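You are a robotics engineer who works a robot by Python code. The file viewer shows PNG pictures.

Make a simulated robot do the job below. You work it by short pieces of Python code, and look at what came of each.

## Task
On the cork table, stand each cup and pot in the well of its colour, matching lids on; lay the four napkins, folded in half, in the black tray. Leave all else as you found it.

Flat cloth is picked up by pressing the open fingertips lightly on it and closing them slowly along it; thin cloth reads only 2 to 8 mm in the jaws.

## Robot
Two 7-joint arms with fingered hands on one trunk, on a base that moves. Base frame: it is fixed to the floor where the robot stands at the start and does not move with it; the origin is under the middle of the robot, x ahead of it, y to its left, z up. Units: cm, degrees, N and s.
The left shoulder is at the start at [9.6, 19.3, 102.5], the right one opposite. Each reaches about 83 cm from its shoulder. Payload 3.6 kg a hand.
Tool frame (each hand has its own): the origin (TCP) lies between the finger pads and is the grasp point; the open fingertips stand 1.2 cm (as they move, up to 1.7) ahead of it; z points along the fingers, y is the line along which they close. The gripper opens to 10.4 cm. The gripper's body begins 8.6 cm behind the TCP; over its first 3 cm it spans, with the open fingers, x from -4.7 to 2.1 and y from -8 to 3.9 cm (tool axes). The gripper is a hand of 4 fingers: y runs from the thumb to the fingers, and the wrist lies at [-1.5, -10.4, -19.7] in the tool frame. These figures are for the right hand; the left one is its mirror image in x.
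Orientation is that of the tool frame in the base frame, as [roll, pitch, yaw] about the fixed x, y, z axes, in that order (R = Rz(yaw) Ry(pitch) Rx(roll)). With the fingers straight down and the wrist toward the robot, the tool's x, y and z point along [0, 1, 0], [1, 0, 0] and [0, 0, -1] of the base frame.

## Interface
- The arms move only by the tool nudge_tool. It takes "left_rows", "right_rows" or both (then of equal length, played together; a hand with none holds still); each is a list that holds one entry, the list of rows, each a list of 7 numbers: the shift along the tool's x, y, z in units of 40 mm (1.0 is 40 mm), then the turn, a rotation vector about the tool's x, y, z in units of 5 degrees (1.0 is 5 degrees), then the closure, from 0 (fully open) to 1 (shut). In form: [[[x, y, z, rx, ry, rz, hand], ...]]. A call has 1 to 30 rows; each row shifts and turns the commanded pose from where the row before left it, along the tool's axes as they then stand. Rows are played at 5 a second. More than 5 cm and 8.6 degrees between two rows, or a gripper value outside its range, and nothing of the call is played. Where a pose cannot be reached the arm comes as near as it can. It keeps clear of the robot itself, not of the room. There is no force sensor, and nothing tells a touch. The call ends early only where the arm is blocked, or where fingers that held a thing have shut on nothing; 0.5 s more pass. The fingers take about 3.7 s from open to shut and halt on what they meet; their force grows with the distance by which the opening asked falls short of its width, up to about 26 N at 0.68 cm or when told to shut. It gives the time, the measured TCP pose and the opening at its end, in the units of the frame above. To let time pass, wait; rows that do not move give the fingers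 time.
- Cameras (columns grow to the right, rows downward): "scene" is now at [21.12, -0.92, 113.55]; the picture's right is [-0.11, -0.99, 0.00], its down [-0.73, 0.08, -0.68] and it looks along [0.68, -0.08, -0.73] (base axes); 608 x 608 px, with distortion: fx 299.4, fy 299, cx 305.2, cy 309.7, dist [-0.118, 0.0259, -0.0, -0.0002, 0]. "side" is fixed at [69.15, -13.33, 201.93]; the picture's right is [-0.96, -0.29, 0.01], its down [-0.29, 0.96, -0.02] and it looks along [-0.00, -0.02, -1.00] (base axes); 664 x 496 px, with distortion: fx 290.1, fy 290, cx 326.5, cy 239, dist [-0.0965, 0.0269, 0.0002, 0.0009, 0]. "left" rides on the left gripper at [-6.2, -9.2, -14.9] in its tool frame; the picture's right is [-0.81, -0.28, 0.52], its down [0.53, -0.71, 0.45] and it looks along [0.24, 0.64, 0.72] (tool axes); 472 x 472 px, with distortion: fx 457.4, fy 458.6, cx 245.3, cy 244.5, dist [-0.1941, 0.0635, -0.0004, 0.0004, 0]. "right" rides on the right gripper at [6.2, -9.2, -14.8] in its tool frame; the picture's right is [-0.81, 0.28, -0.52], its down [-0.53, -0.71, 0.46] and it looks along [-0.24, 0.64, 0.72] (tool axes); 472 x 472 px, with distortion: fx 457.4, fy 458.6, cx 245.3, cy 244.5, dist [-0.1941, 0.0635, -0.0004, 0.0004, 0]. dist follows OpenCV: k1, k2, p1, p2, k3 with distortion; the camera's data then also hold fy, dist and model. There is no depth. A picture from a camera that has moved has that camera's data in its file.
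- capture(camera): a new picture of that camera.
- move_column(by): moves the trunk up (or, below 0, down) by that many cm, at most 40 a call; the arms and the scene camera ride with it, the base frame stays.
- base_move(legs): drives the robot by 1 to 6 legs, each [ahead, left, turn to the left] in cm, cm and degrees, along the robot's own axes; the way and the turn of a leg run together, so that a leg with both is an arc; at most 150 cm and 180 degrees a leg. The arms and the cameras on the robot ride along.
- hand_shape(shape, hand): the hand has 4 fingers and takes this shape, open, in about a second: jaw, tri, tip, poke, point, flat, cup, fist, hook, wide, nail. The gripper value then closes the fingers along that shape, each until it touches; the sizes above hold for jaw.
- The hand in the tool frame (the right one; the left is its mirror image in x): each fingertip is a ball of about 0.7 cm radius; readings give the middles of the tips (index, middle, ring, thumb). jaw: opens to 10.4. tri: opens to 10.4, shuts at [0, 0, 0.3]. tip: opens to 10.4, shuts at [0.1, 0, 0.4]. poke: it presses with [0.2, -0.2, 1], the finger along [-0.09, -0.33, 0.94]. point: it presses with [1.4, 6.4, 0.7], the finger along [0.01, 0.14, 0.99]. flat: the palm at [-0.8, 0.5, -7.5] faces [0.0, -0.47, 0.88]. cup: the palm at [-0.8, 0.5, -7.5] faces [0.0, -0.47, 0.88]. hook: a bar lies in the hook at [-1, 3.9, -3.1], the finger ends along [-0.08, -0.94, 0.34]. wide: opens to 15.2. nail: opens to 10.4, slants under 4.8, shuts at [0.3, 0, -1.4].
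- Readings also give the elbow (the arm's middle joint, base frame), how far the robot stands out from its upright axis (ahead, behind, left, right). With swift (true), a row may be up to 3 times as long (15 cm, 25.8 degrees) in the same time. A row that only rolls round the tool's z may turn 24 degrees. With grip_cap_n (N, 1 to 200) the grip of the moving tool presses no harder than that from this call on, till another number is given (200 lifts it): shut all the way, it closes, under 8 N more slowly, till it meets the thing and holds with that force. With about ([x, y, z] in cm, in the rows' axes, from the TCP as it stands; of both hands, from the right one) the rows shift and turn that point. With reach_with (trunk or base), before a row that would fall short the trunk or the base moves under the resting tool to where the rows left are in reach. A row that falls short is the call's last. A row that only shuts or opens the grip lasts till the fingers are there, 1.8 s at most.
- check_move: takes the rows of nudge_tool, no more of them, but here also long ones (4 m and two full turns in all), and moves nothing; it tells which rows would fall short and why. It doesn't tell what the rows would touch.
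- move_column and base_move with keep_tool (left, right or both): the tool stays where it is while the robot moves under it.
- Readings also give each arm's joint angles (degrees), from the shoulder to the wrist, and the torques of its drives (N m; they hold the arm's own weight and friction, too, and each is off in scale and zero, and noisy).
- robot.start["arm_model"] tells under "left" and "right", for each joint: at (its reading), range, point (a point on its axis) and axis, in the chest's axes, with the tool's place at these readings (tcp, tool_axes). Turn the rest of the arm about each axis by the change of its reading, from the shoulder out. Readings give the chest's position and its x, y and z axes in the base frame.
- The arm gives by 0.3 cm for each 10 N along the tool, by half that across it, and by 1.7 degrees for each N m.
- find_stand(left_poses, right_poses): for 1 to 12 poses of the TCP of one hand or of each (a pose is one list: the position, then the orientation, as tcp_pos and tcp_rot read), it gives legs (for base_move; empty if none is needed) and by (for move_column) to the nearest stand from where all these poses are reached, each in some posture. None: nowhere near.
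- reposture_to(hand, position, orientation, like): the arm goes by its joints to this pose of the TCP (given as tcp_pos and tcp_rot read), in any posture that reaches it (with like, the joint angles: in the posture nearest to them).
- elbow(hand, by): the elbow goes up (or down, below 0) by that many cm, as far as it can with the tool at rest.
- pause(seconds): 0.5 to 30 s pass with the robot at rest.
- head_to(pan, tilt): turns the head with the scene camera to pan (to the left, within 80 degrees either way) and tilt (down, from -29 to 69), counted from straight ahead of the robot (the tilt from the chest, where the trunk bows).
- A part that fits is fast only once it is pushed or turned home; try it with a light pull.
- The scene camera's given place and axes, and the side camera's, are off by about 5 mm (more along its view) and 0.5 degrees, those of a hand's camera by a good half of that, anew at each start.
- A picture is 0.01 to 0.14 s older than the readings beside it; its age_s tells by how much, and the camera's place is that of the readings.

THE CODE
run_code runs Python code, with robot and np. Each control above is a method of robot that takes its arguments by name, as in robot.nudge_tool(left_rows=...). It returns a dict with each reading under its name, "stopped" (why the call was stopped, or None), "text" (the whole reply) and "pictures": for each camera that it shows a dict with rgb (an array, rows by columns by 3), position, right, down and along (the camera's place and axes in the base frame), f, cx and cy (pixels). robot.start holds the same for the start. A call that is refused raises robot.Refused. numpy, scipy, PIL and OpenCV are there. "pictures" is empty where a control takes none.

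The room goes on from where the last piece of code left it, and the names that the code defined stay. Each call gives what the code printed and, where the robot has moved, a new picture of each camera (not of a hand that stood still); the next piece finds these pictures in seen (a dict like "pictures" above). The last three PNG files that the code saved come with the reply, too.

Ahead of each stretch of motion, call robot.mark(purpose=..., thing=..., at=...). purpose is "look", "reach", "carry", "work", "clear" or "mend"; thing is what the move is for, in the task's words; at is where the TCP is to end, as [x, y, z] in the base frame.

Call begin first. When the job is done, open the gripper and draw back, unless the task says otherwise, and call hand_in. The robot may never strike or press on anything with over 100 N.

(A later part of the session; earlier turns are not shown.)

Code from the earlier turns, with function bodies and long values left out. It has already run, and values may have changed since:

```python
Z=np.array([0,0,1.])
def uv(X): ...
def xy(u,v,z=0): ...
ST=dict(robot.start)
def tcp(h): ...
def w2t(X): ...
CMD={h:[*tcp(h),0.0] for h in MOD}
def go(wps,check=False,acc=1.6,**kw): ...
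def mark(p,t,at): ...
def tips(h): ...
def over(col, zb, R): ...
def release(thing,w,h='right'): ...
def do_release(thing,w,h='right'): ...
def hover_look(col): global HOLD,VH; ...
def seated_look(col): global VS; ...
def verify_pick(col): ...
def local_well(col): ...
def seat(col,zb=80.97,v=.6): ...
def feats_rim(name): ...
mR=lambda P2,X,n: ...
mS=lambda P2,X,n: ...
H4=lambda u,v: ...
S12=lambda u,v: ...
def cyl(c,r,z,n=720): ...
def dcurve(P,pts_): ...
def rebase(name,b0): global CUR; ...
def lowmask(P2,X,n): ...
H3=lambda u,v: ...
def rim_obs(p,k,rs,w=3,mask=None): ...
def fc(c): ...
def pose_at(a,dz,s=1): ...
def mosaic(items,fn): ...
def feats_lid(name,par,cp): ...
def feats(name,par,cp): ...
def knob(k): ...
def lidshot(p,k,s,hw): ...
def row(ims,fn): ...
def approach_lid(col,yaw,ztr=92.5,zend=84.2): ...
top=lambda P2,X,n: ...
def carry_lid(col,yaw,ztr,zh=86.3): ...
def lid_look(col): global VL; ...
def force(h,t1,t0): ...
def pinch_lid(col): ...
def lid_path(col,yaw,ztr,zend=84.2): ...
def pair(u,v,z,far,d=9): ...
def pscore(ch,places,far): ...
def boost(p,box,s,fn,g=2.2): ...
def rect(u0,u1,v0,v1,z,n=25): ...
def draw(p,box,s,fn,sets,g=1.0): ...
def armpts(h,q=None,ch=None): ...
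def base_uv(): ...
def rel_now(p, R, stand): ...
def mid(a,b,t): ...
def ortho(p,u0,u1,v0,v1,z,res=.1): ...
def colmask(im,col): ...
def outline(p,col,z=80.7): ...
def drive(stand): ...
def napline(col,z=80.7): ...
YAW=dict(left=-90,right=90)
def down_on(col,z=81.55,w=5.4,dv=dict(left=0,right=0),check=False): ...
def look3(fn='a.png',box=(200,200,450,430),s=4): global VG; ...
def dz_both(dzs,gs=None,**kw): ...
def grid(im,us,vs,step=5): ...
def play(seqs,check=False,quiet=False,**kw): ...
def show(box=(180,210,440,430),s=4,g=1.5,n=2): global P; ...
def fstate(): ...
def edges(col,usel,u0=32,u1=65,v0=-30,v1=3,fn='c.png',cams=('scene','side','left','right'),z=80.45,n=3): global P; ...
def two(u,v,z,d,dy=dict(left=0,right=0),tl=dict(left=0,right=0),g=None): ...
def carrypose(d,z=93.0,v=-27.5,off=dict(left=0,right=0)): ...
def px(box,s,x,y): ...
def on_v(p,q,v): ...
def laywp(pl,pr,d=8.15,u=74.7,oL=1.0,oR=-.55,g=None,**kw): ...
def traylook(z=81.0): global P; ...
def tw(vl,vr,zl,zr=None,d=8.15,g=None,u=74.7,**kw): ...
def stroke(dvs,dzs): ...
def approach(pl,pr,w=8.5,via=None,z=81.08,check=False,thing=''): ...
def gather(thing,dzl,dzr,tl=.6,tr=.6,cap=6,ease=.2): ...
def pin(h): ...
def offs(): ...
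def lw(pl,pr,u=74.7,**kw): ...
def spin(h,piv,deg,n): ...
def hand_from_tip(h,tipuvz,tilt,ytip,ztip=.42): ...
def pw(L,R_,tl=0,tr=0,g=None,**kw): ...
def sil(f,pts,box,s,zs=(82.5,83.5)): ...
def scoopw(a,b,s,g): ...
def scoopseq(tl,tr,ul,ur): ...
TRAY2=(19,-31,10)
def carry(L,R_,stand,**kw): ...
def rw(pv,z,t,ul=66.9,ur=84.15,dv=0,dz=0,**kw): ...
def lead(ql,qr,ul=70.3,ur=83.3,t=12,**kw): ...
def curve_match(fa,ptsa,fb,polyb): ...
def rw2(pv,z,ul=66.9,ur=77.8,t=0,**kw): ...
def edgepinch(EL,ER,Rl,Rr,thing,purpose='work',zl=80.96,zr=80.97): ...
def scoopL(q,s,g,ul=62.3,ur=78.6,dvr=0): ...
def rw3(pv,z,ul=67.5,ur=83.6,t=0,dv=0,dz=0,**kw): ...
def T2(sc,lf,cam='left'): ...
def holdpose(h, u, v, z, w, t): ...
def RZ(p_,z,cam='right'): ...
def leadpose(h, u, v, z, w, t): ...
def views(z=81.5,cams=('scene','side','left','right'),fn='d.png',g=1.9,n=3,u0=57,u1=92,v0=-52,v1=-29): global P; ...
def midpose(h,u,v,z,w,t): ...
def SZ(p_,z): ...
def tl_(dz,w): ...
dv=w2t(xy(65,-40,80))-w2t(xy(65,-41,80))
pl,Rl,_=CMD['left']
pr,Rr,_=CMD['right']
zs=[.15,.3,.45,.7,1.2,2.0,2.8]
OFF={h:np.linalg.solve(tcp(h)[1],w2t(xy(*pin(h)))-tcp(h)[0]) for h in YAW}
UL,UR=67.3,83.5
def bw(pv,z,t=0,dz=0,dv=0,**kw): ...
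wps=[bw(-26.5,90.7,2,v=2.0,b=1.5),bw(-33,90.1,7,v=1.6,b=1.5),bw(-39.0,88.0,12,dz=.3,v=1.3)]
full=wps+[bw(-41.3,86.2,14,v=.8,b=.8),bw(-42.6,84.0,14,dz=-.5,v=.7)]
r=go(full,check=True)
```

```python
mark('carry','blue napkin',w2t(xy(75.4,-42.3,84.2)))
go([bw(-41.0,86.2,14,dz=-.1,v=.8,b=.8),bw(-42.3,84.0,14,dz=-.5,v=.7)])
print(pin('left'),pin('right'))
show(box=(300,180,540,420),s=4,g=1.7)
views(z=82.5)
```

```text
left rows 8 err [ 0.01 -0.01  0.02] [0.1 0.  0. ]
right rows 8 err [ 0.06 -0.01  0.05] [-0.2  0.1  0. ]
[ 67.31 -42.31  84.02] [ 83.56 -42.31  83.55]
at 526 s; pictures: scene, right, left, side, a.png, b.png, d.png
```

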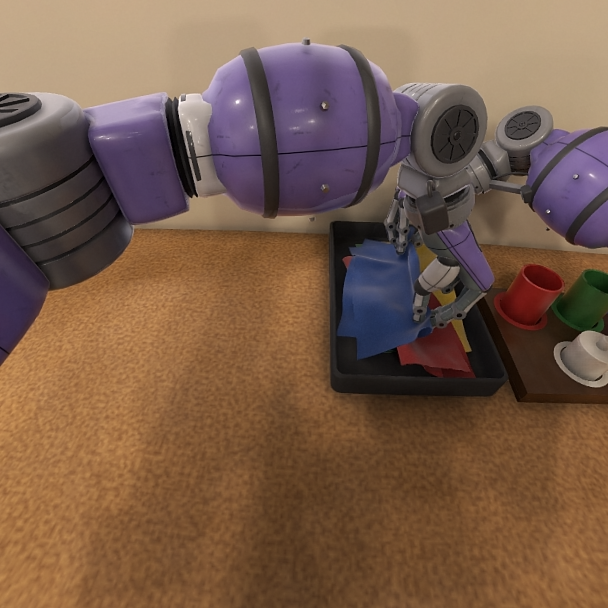

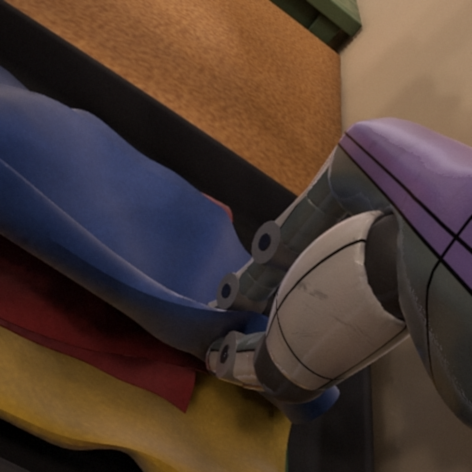

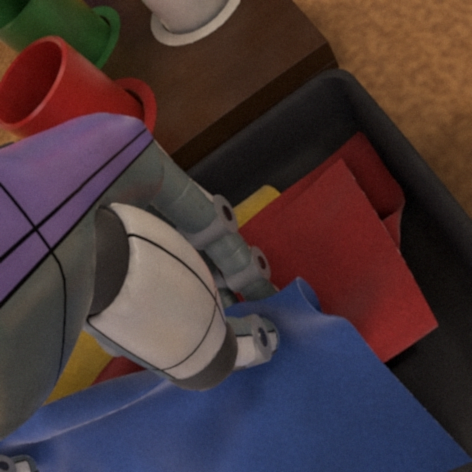

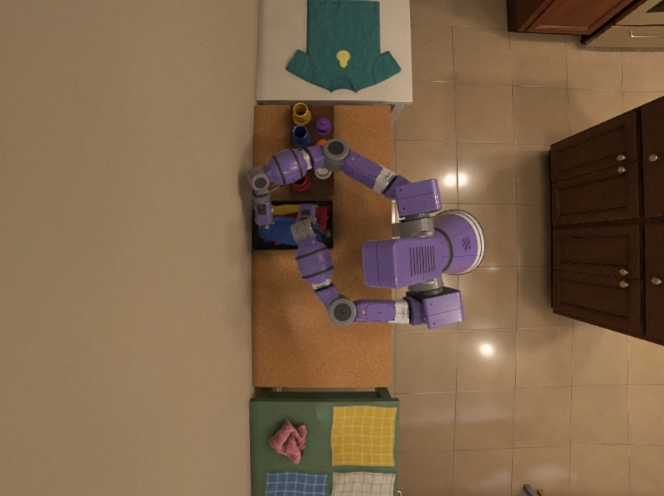

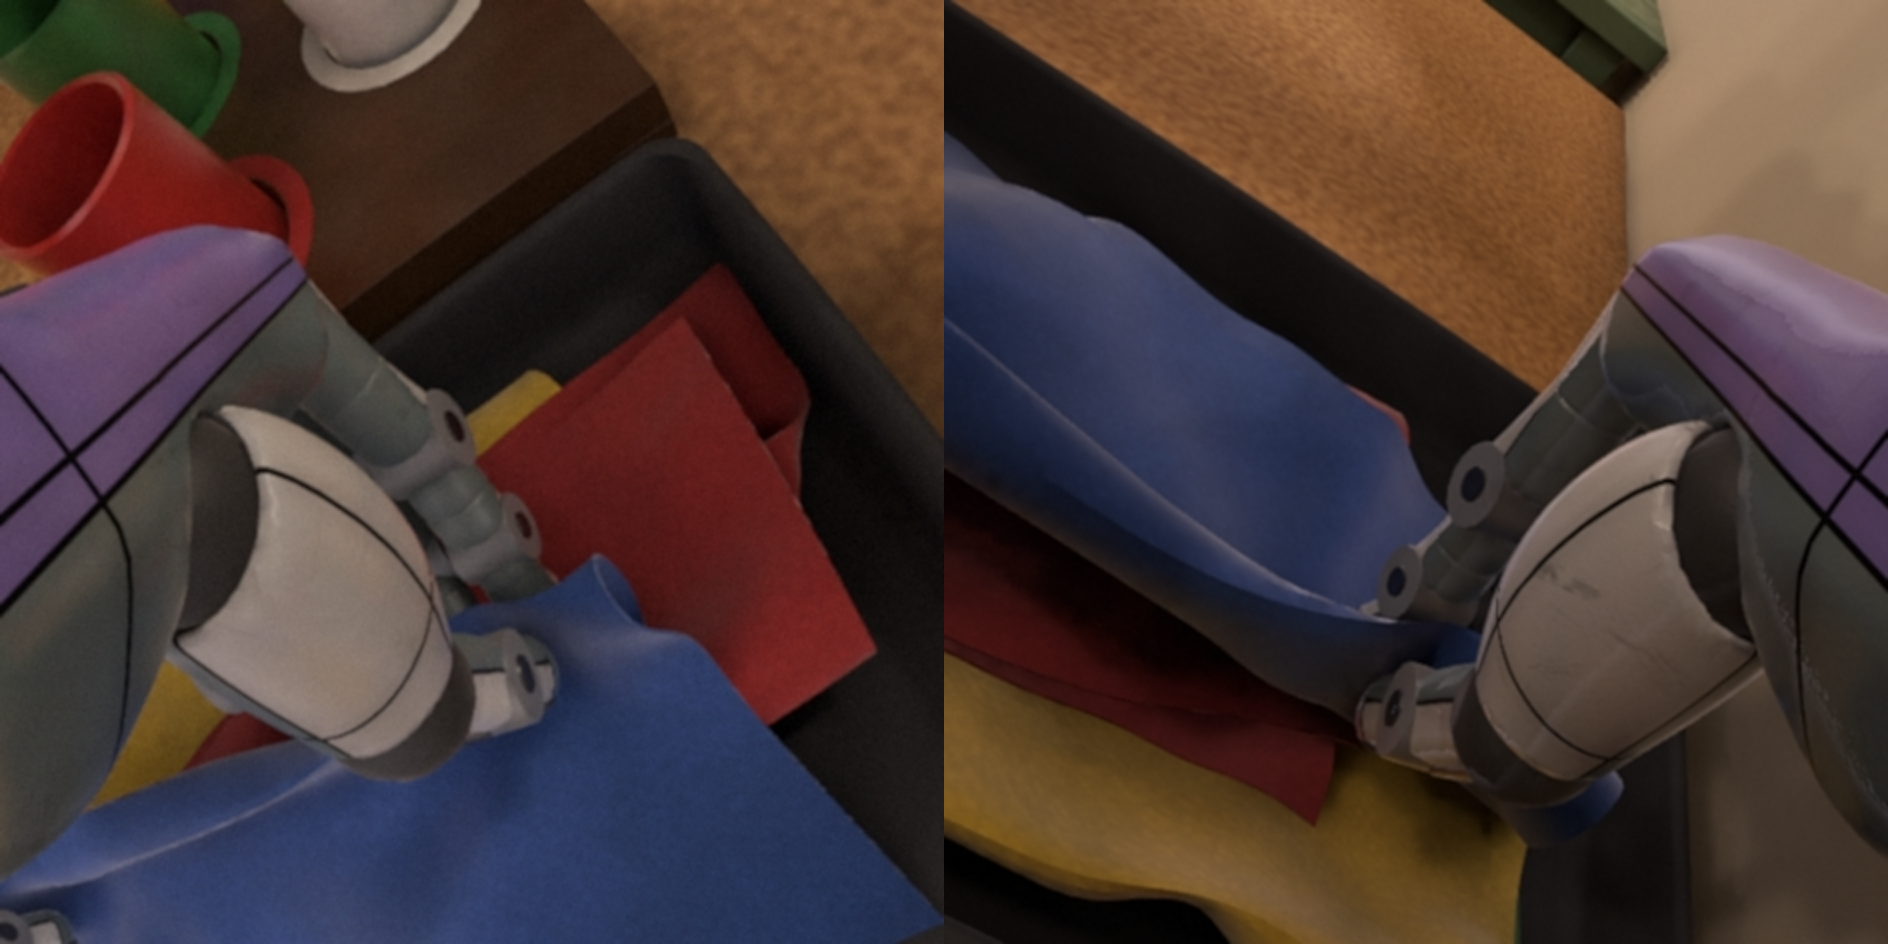

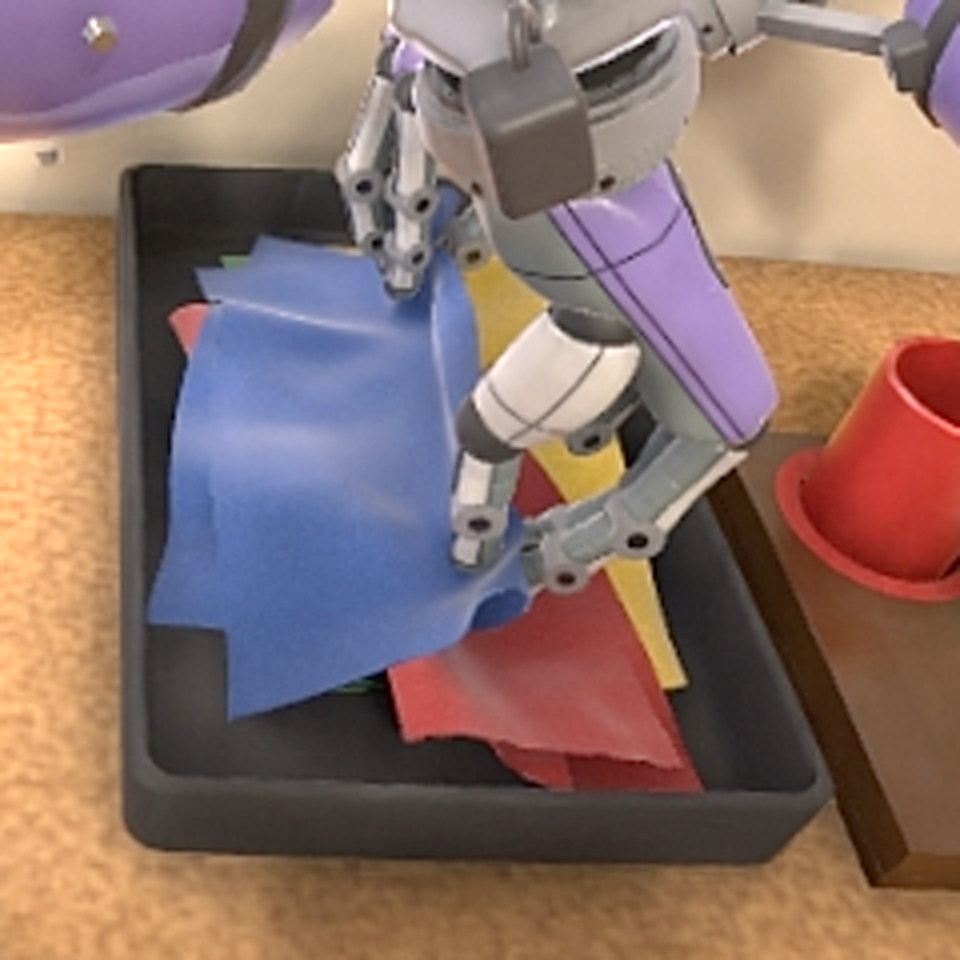

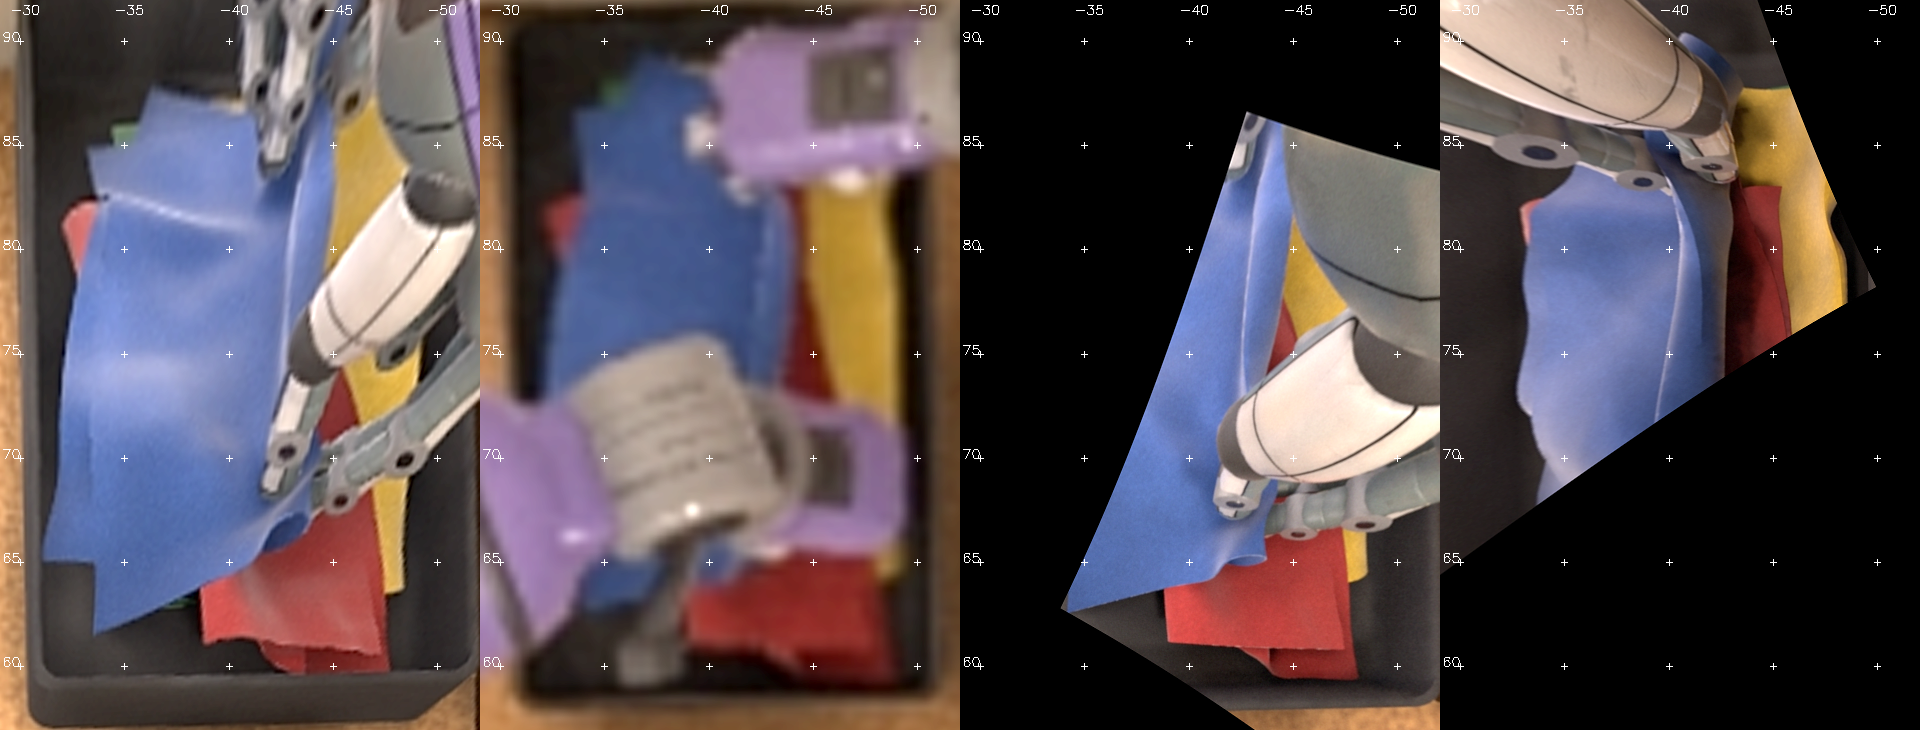

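```python
print([uv(t).round(2) for t in tips('right')])
mark('work','blue napkin',w2t(xy(83.5,-46.3,84.5)))
def rf(v,z,w,t):   # right hand, fingertips at v,z ; t>0 lifts the thumb
    return leadpose('right',83.5,v,z,w,t)
seq=[(-41.55,83.65,.6,-9),(-41.5,83.55,1.2,-5),(-41.6,83.4,1.75,-1),(-41.95,83.25,2.3,3),(-42.45,83.15,2.85,7),(-43.0,83.1,3.4,11),(-43.5,83.1,3.9,14),(-43.8,83.1,4.3,16)]
rows={'right':[rf(*s) for s in seq]}
print(play(rows,check=True)['text'][:40])
play(rows)
show(box=(300,180,540,420),s=4,g=1.7)
views(z=82.5)
print([uv(t).round(2) for t in tips('right')])
```

```text
[array([ 82.68, -41.72,  83.71]), array([ 84.43, -41.68,  83.58]), array([ 86.14, -43.28,  90.37]), array([ 83.56, -42.92,  83.46])]
8 rows; every row is in reach
right fingertips at the last pose, as now bent (base frame): [[92.7, -20.5, 84.1], [94.4, -20.0, 84.0], [95.4, -17.8, 90.7], [93.9, -21.3, 84.4]]
every row is in reach
right fingertips a
right rows 8 err [-0.02 -0.07 -0.01] [-0. -0.  0.]
[array([ 82.57, -43.92,  83.04]), array([ 84.25, -43.88,  83.05]), array([ 86.  , -45.68,  89.82]), array([ 83.57, -49.38,  84.84])]
at 528 s; pictures: scene, right, side, a.png, b.png, d.png
```

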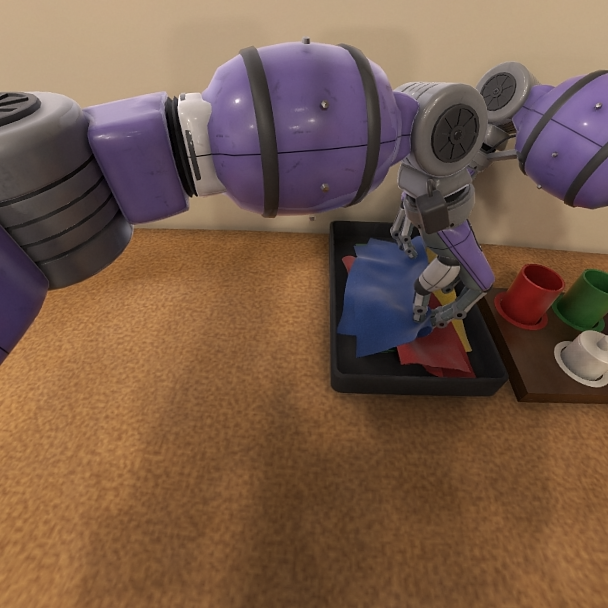

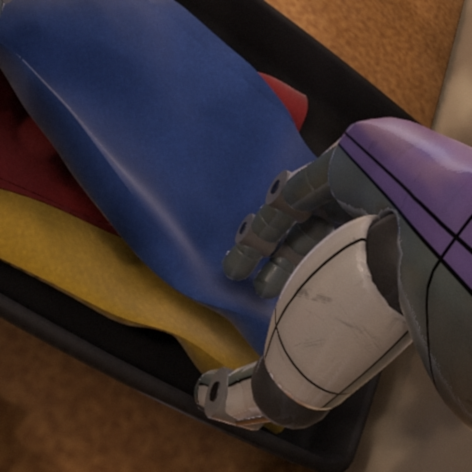

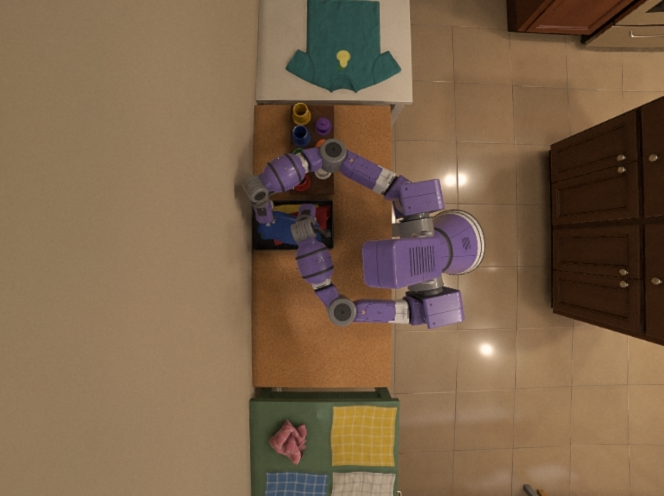

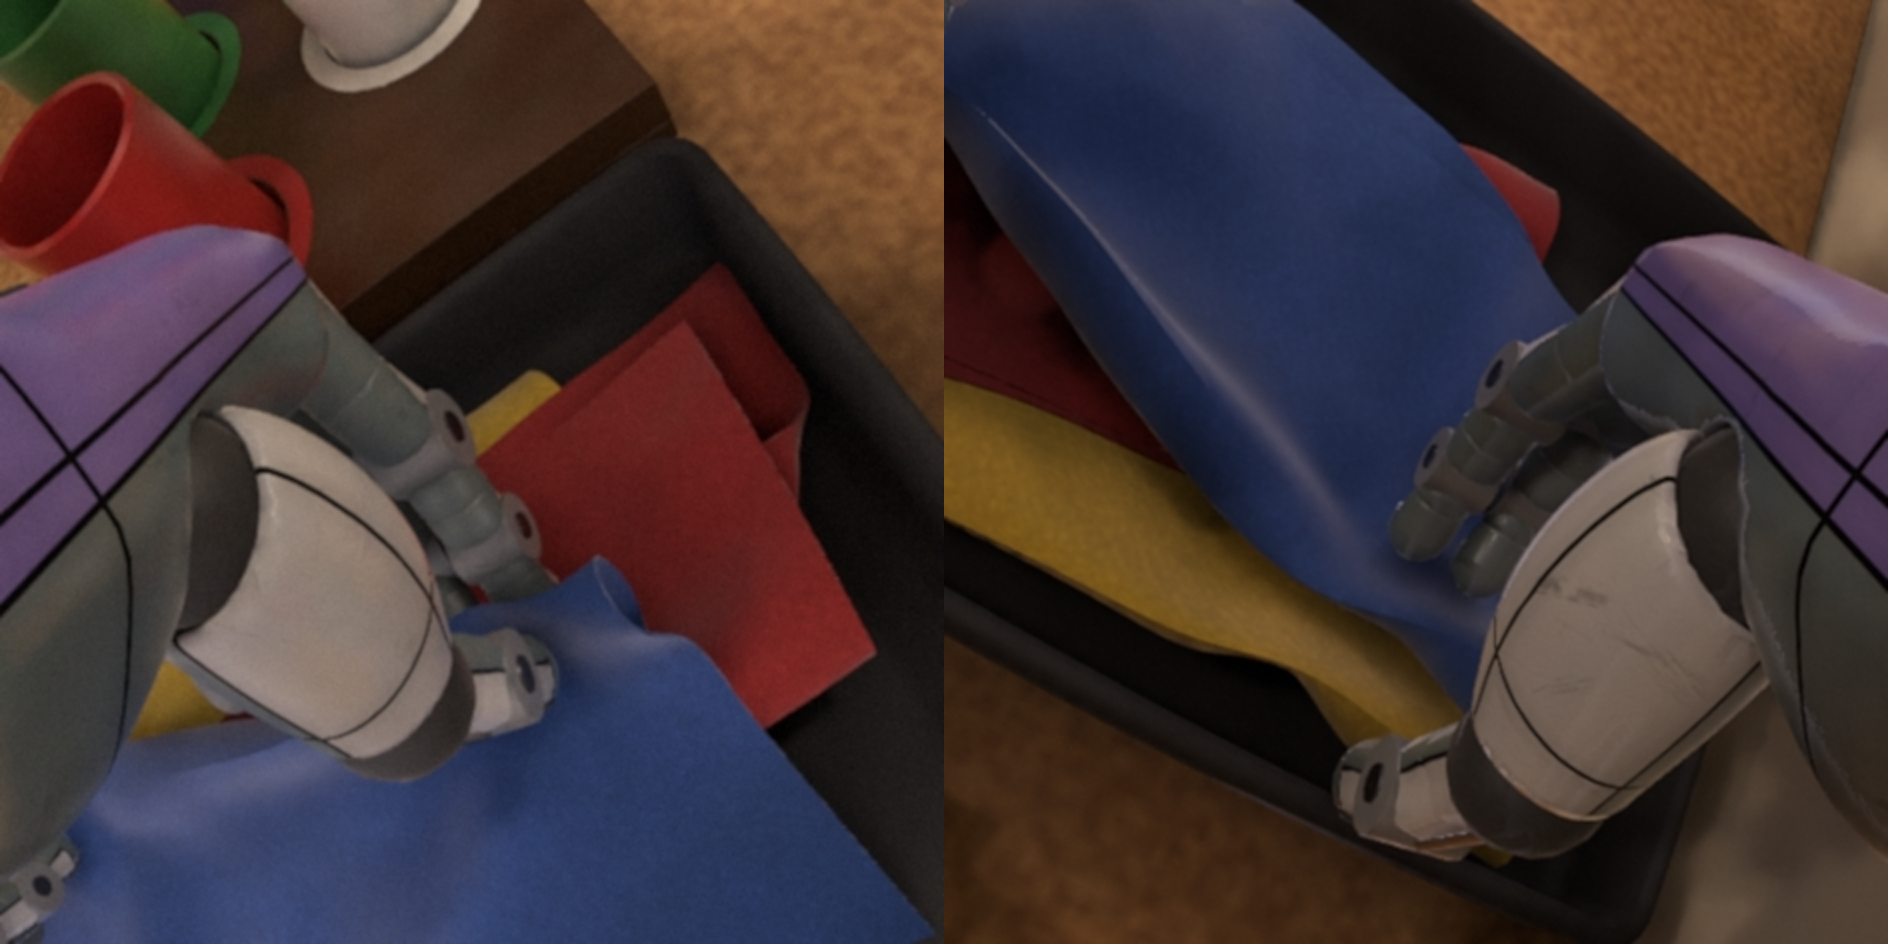

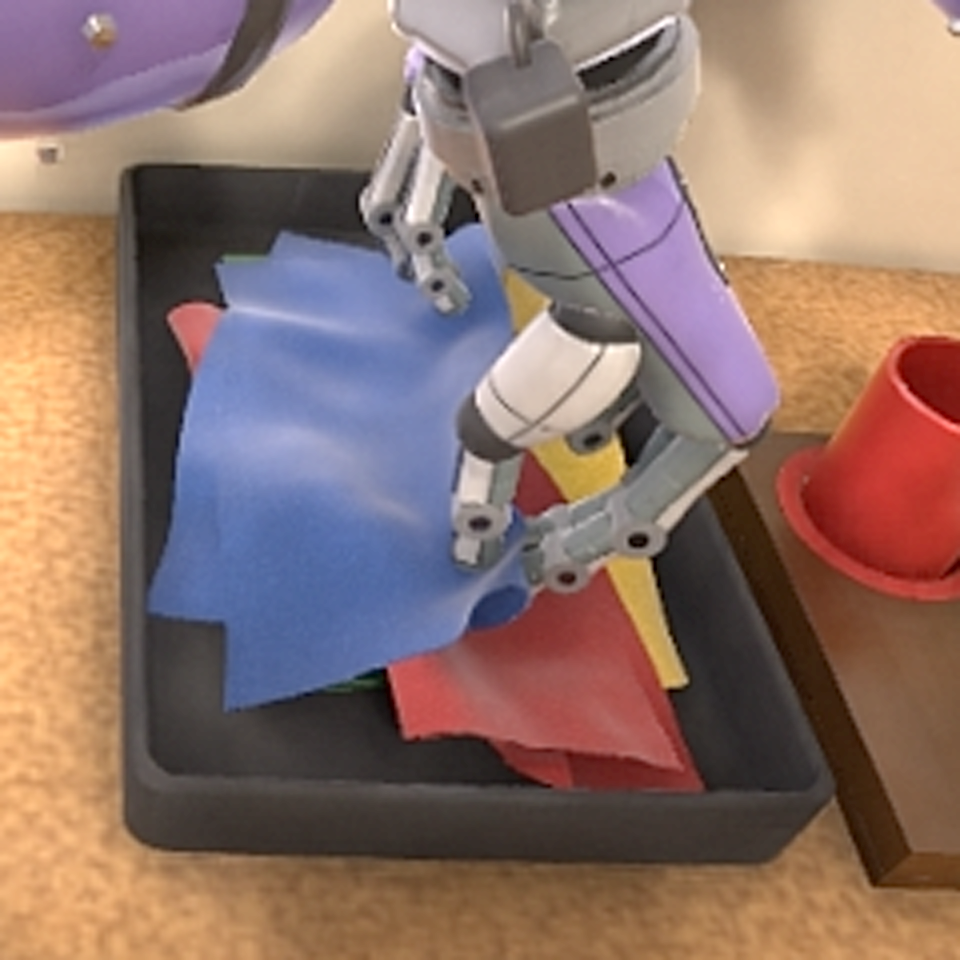

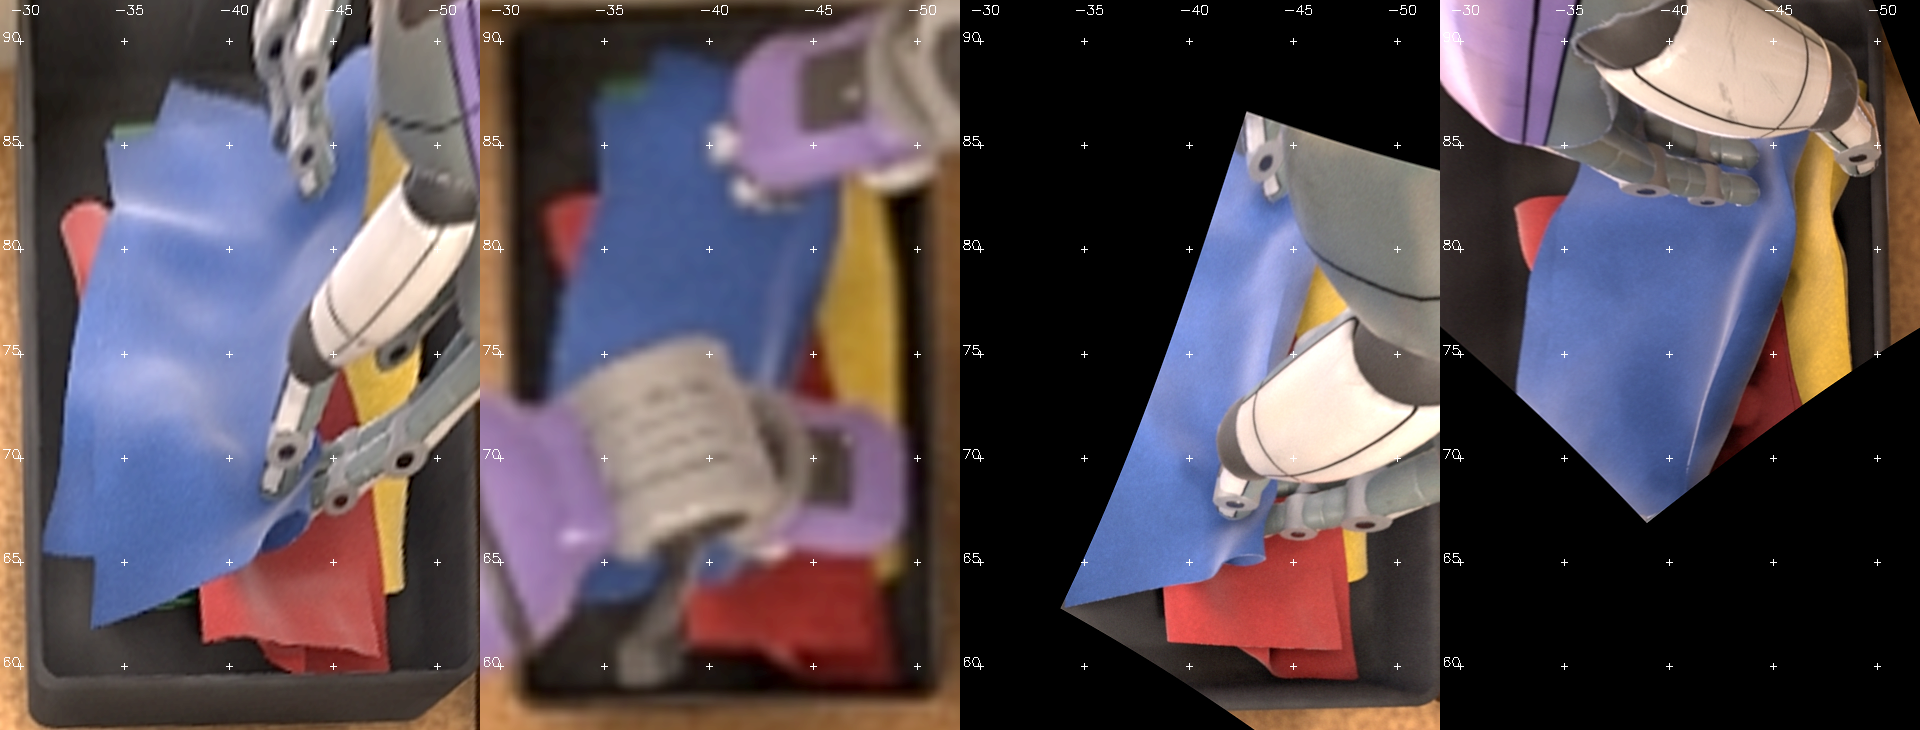

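```python
mark('work','blue napkin',w2t(xy(83.5,-48.5,84.3)))
seq=[(-43.9,82.9,4.3,20),(-44.3,82.85,4.3,23),(-44.8,82.85,4.3,25),(-45.3,82.85,4.3,26),(-45.8,82.85,4.3,26)]
rows={'right':[rf(*s) for s in seq]}
r=play(rows,check=True)
if 'every row is in reach' in r['text']:
    play(rows)
    show(box=(300,180,540,420),s=4,g=1.7)
    views(z=82.5)
    print([uv(t).round(2) for t in tips('right')])
```

```text
5 rows; every row is in reach
right fingertips at the last pose, as now bent (base frame): [[92.4, -19.7, 82.9], [94.0, -19.1, 82.9], [95.9, -19.2, 89.7], [94.9, -24.2, 85.5]]
right rows 5 err [ 0.   -0.02  0.  ] [ 0.  -0.1 -0.1]
[array([ 82.6 , -45.88,  82.8 ]), array([ 84.28, -45.85,  82.81]), array([ 86.02, -46.45,  89.79]), array([ 83.58, -50.95,  85.53])]
at 529 s; pictures: scene, right, side, a.png, b.png, d.png
```

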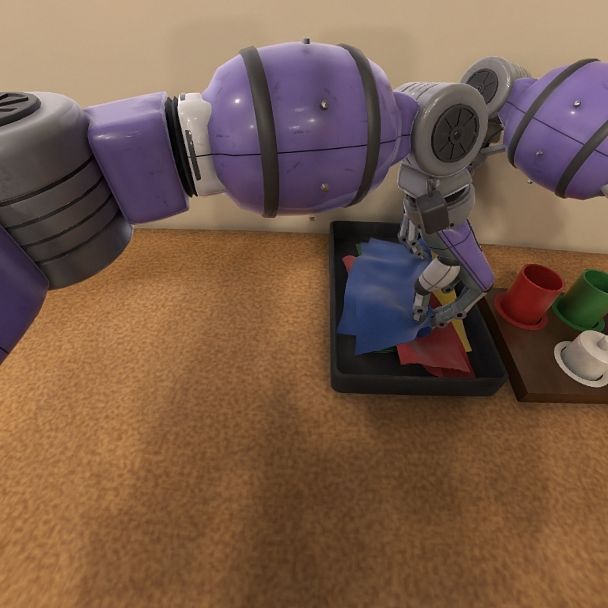

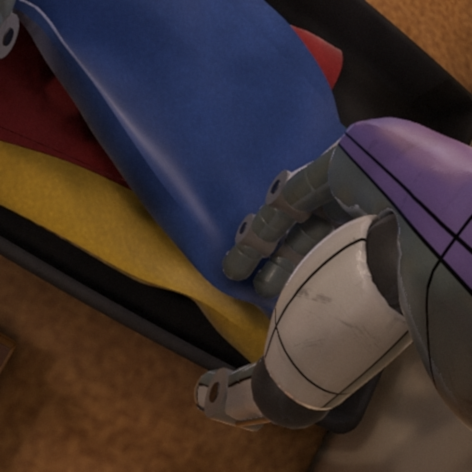

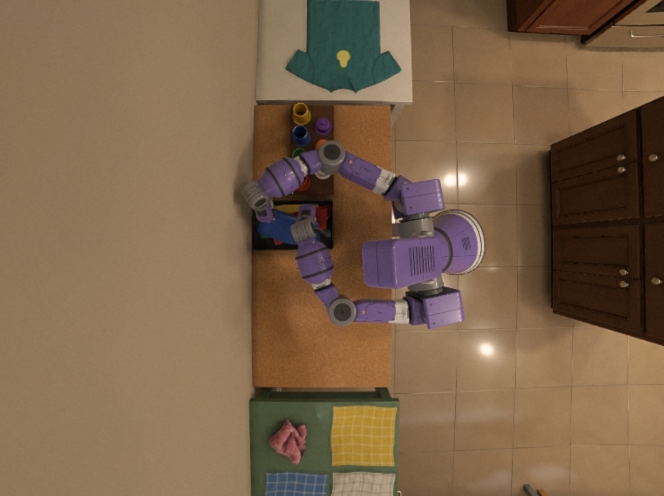

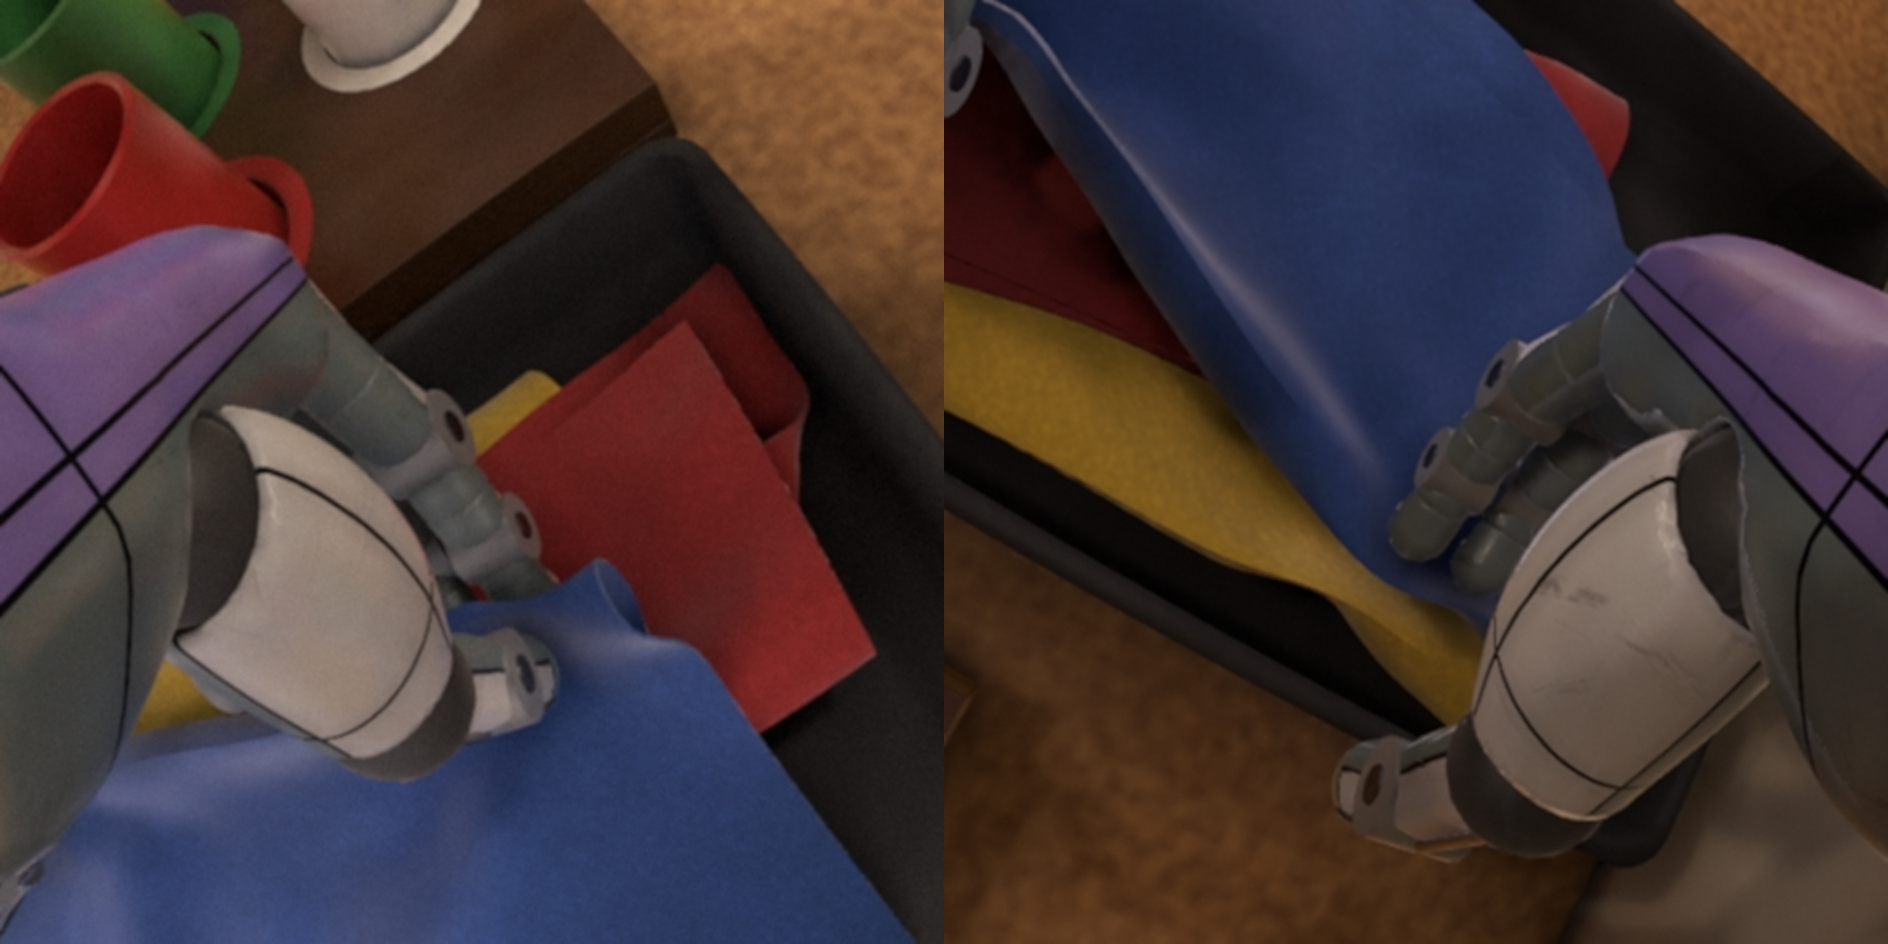

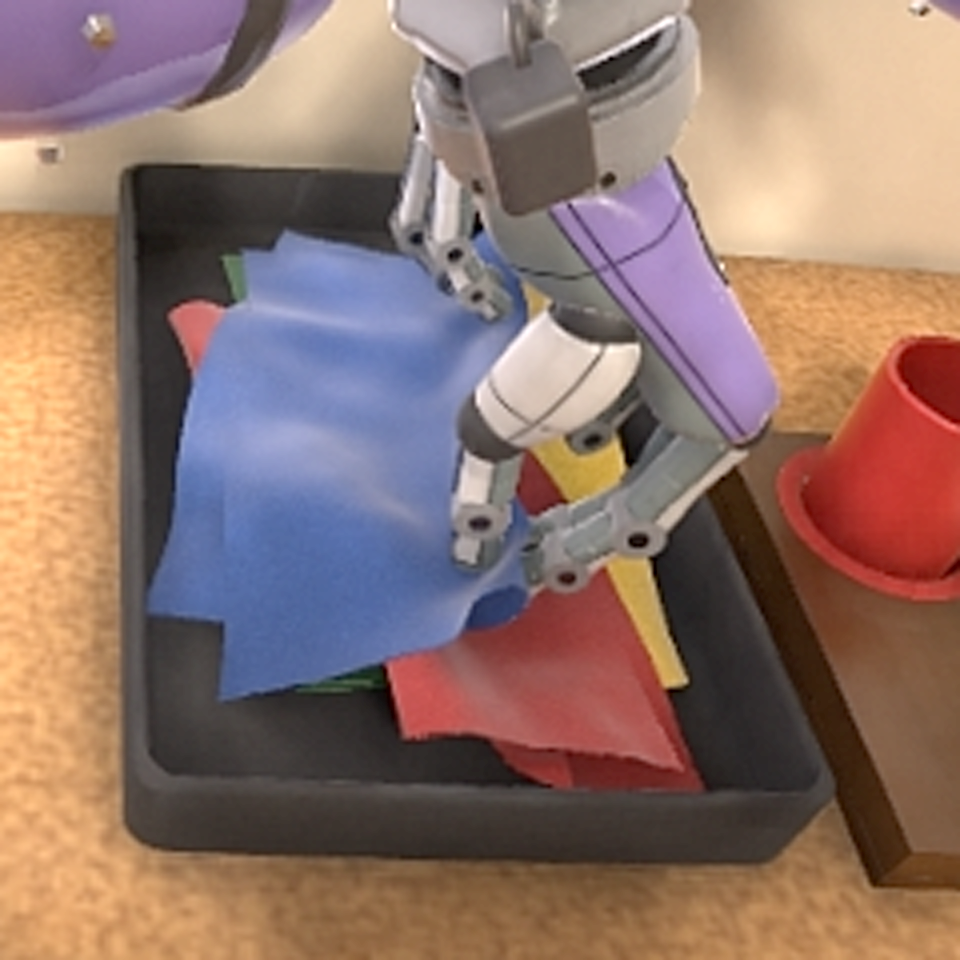

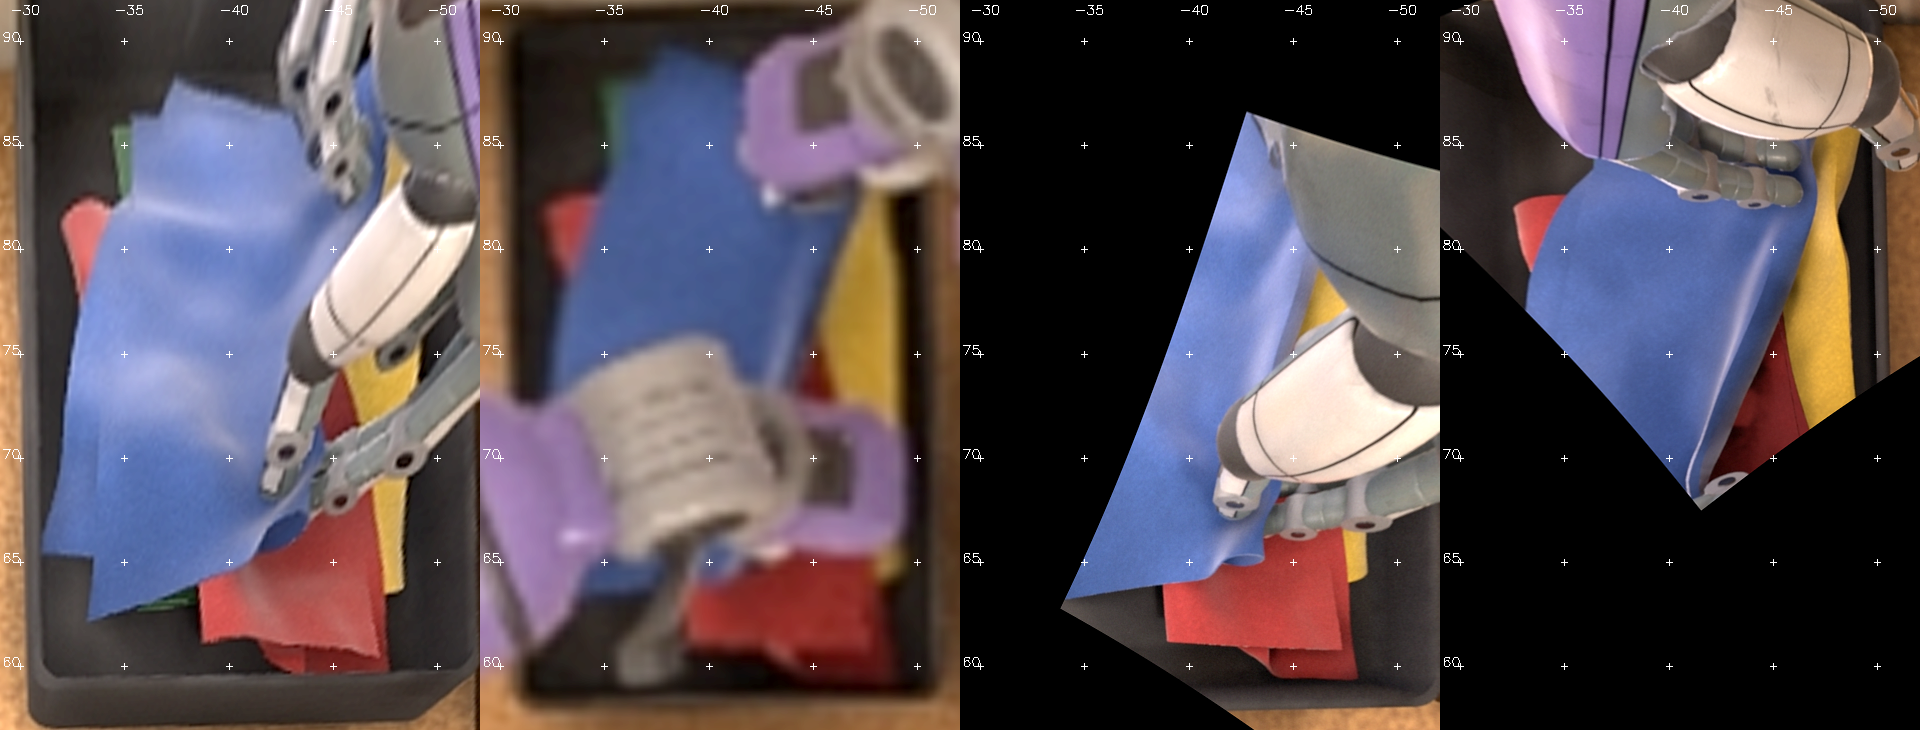

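```python
mark('work','blue napkin',w2t(xy(83.5,-49.7,84.2)))
seq=[(-46.1,82.7,4.3,26),(-46.55,82.6,4.3,27),(-47.0,82.55,4.3,28)]
rows={'right':[rf(*s) for s in seq]}
r=play(rows,check=True)
if 'every row is in reach' in r['text']:
    play(rows)
    show(box=(300,180,540,420),s=4,g=1.7)
    views(z=81.8)
    print([uv(t).round(2) for t in tips('right')])
```

```text
3 rows; every row is in reach
right fingertips at the last pose, as now bent (base frame): [[92.8, -20.8, 82.6], [94.4, -20.2, 82.5], [96.1, -20.1, 89.4], [95.2, -25.3, 85.4]]
right rows 3 err [ 0.07 -0.01  0.01] [ 0.2 -0.1 -0.1]
[array([ 82.67, -47.07,  82.52]), array([ 84.35, -47.03,  82.53]), array([ 86.08, -47.41,  89.53]), array([ 83.65, -52.04,  85.41])]
at 530 s; pictures: scene, right, side, a.png, b.png, d.png
```

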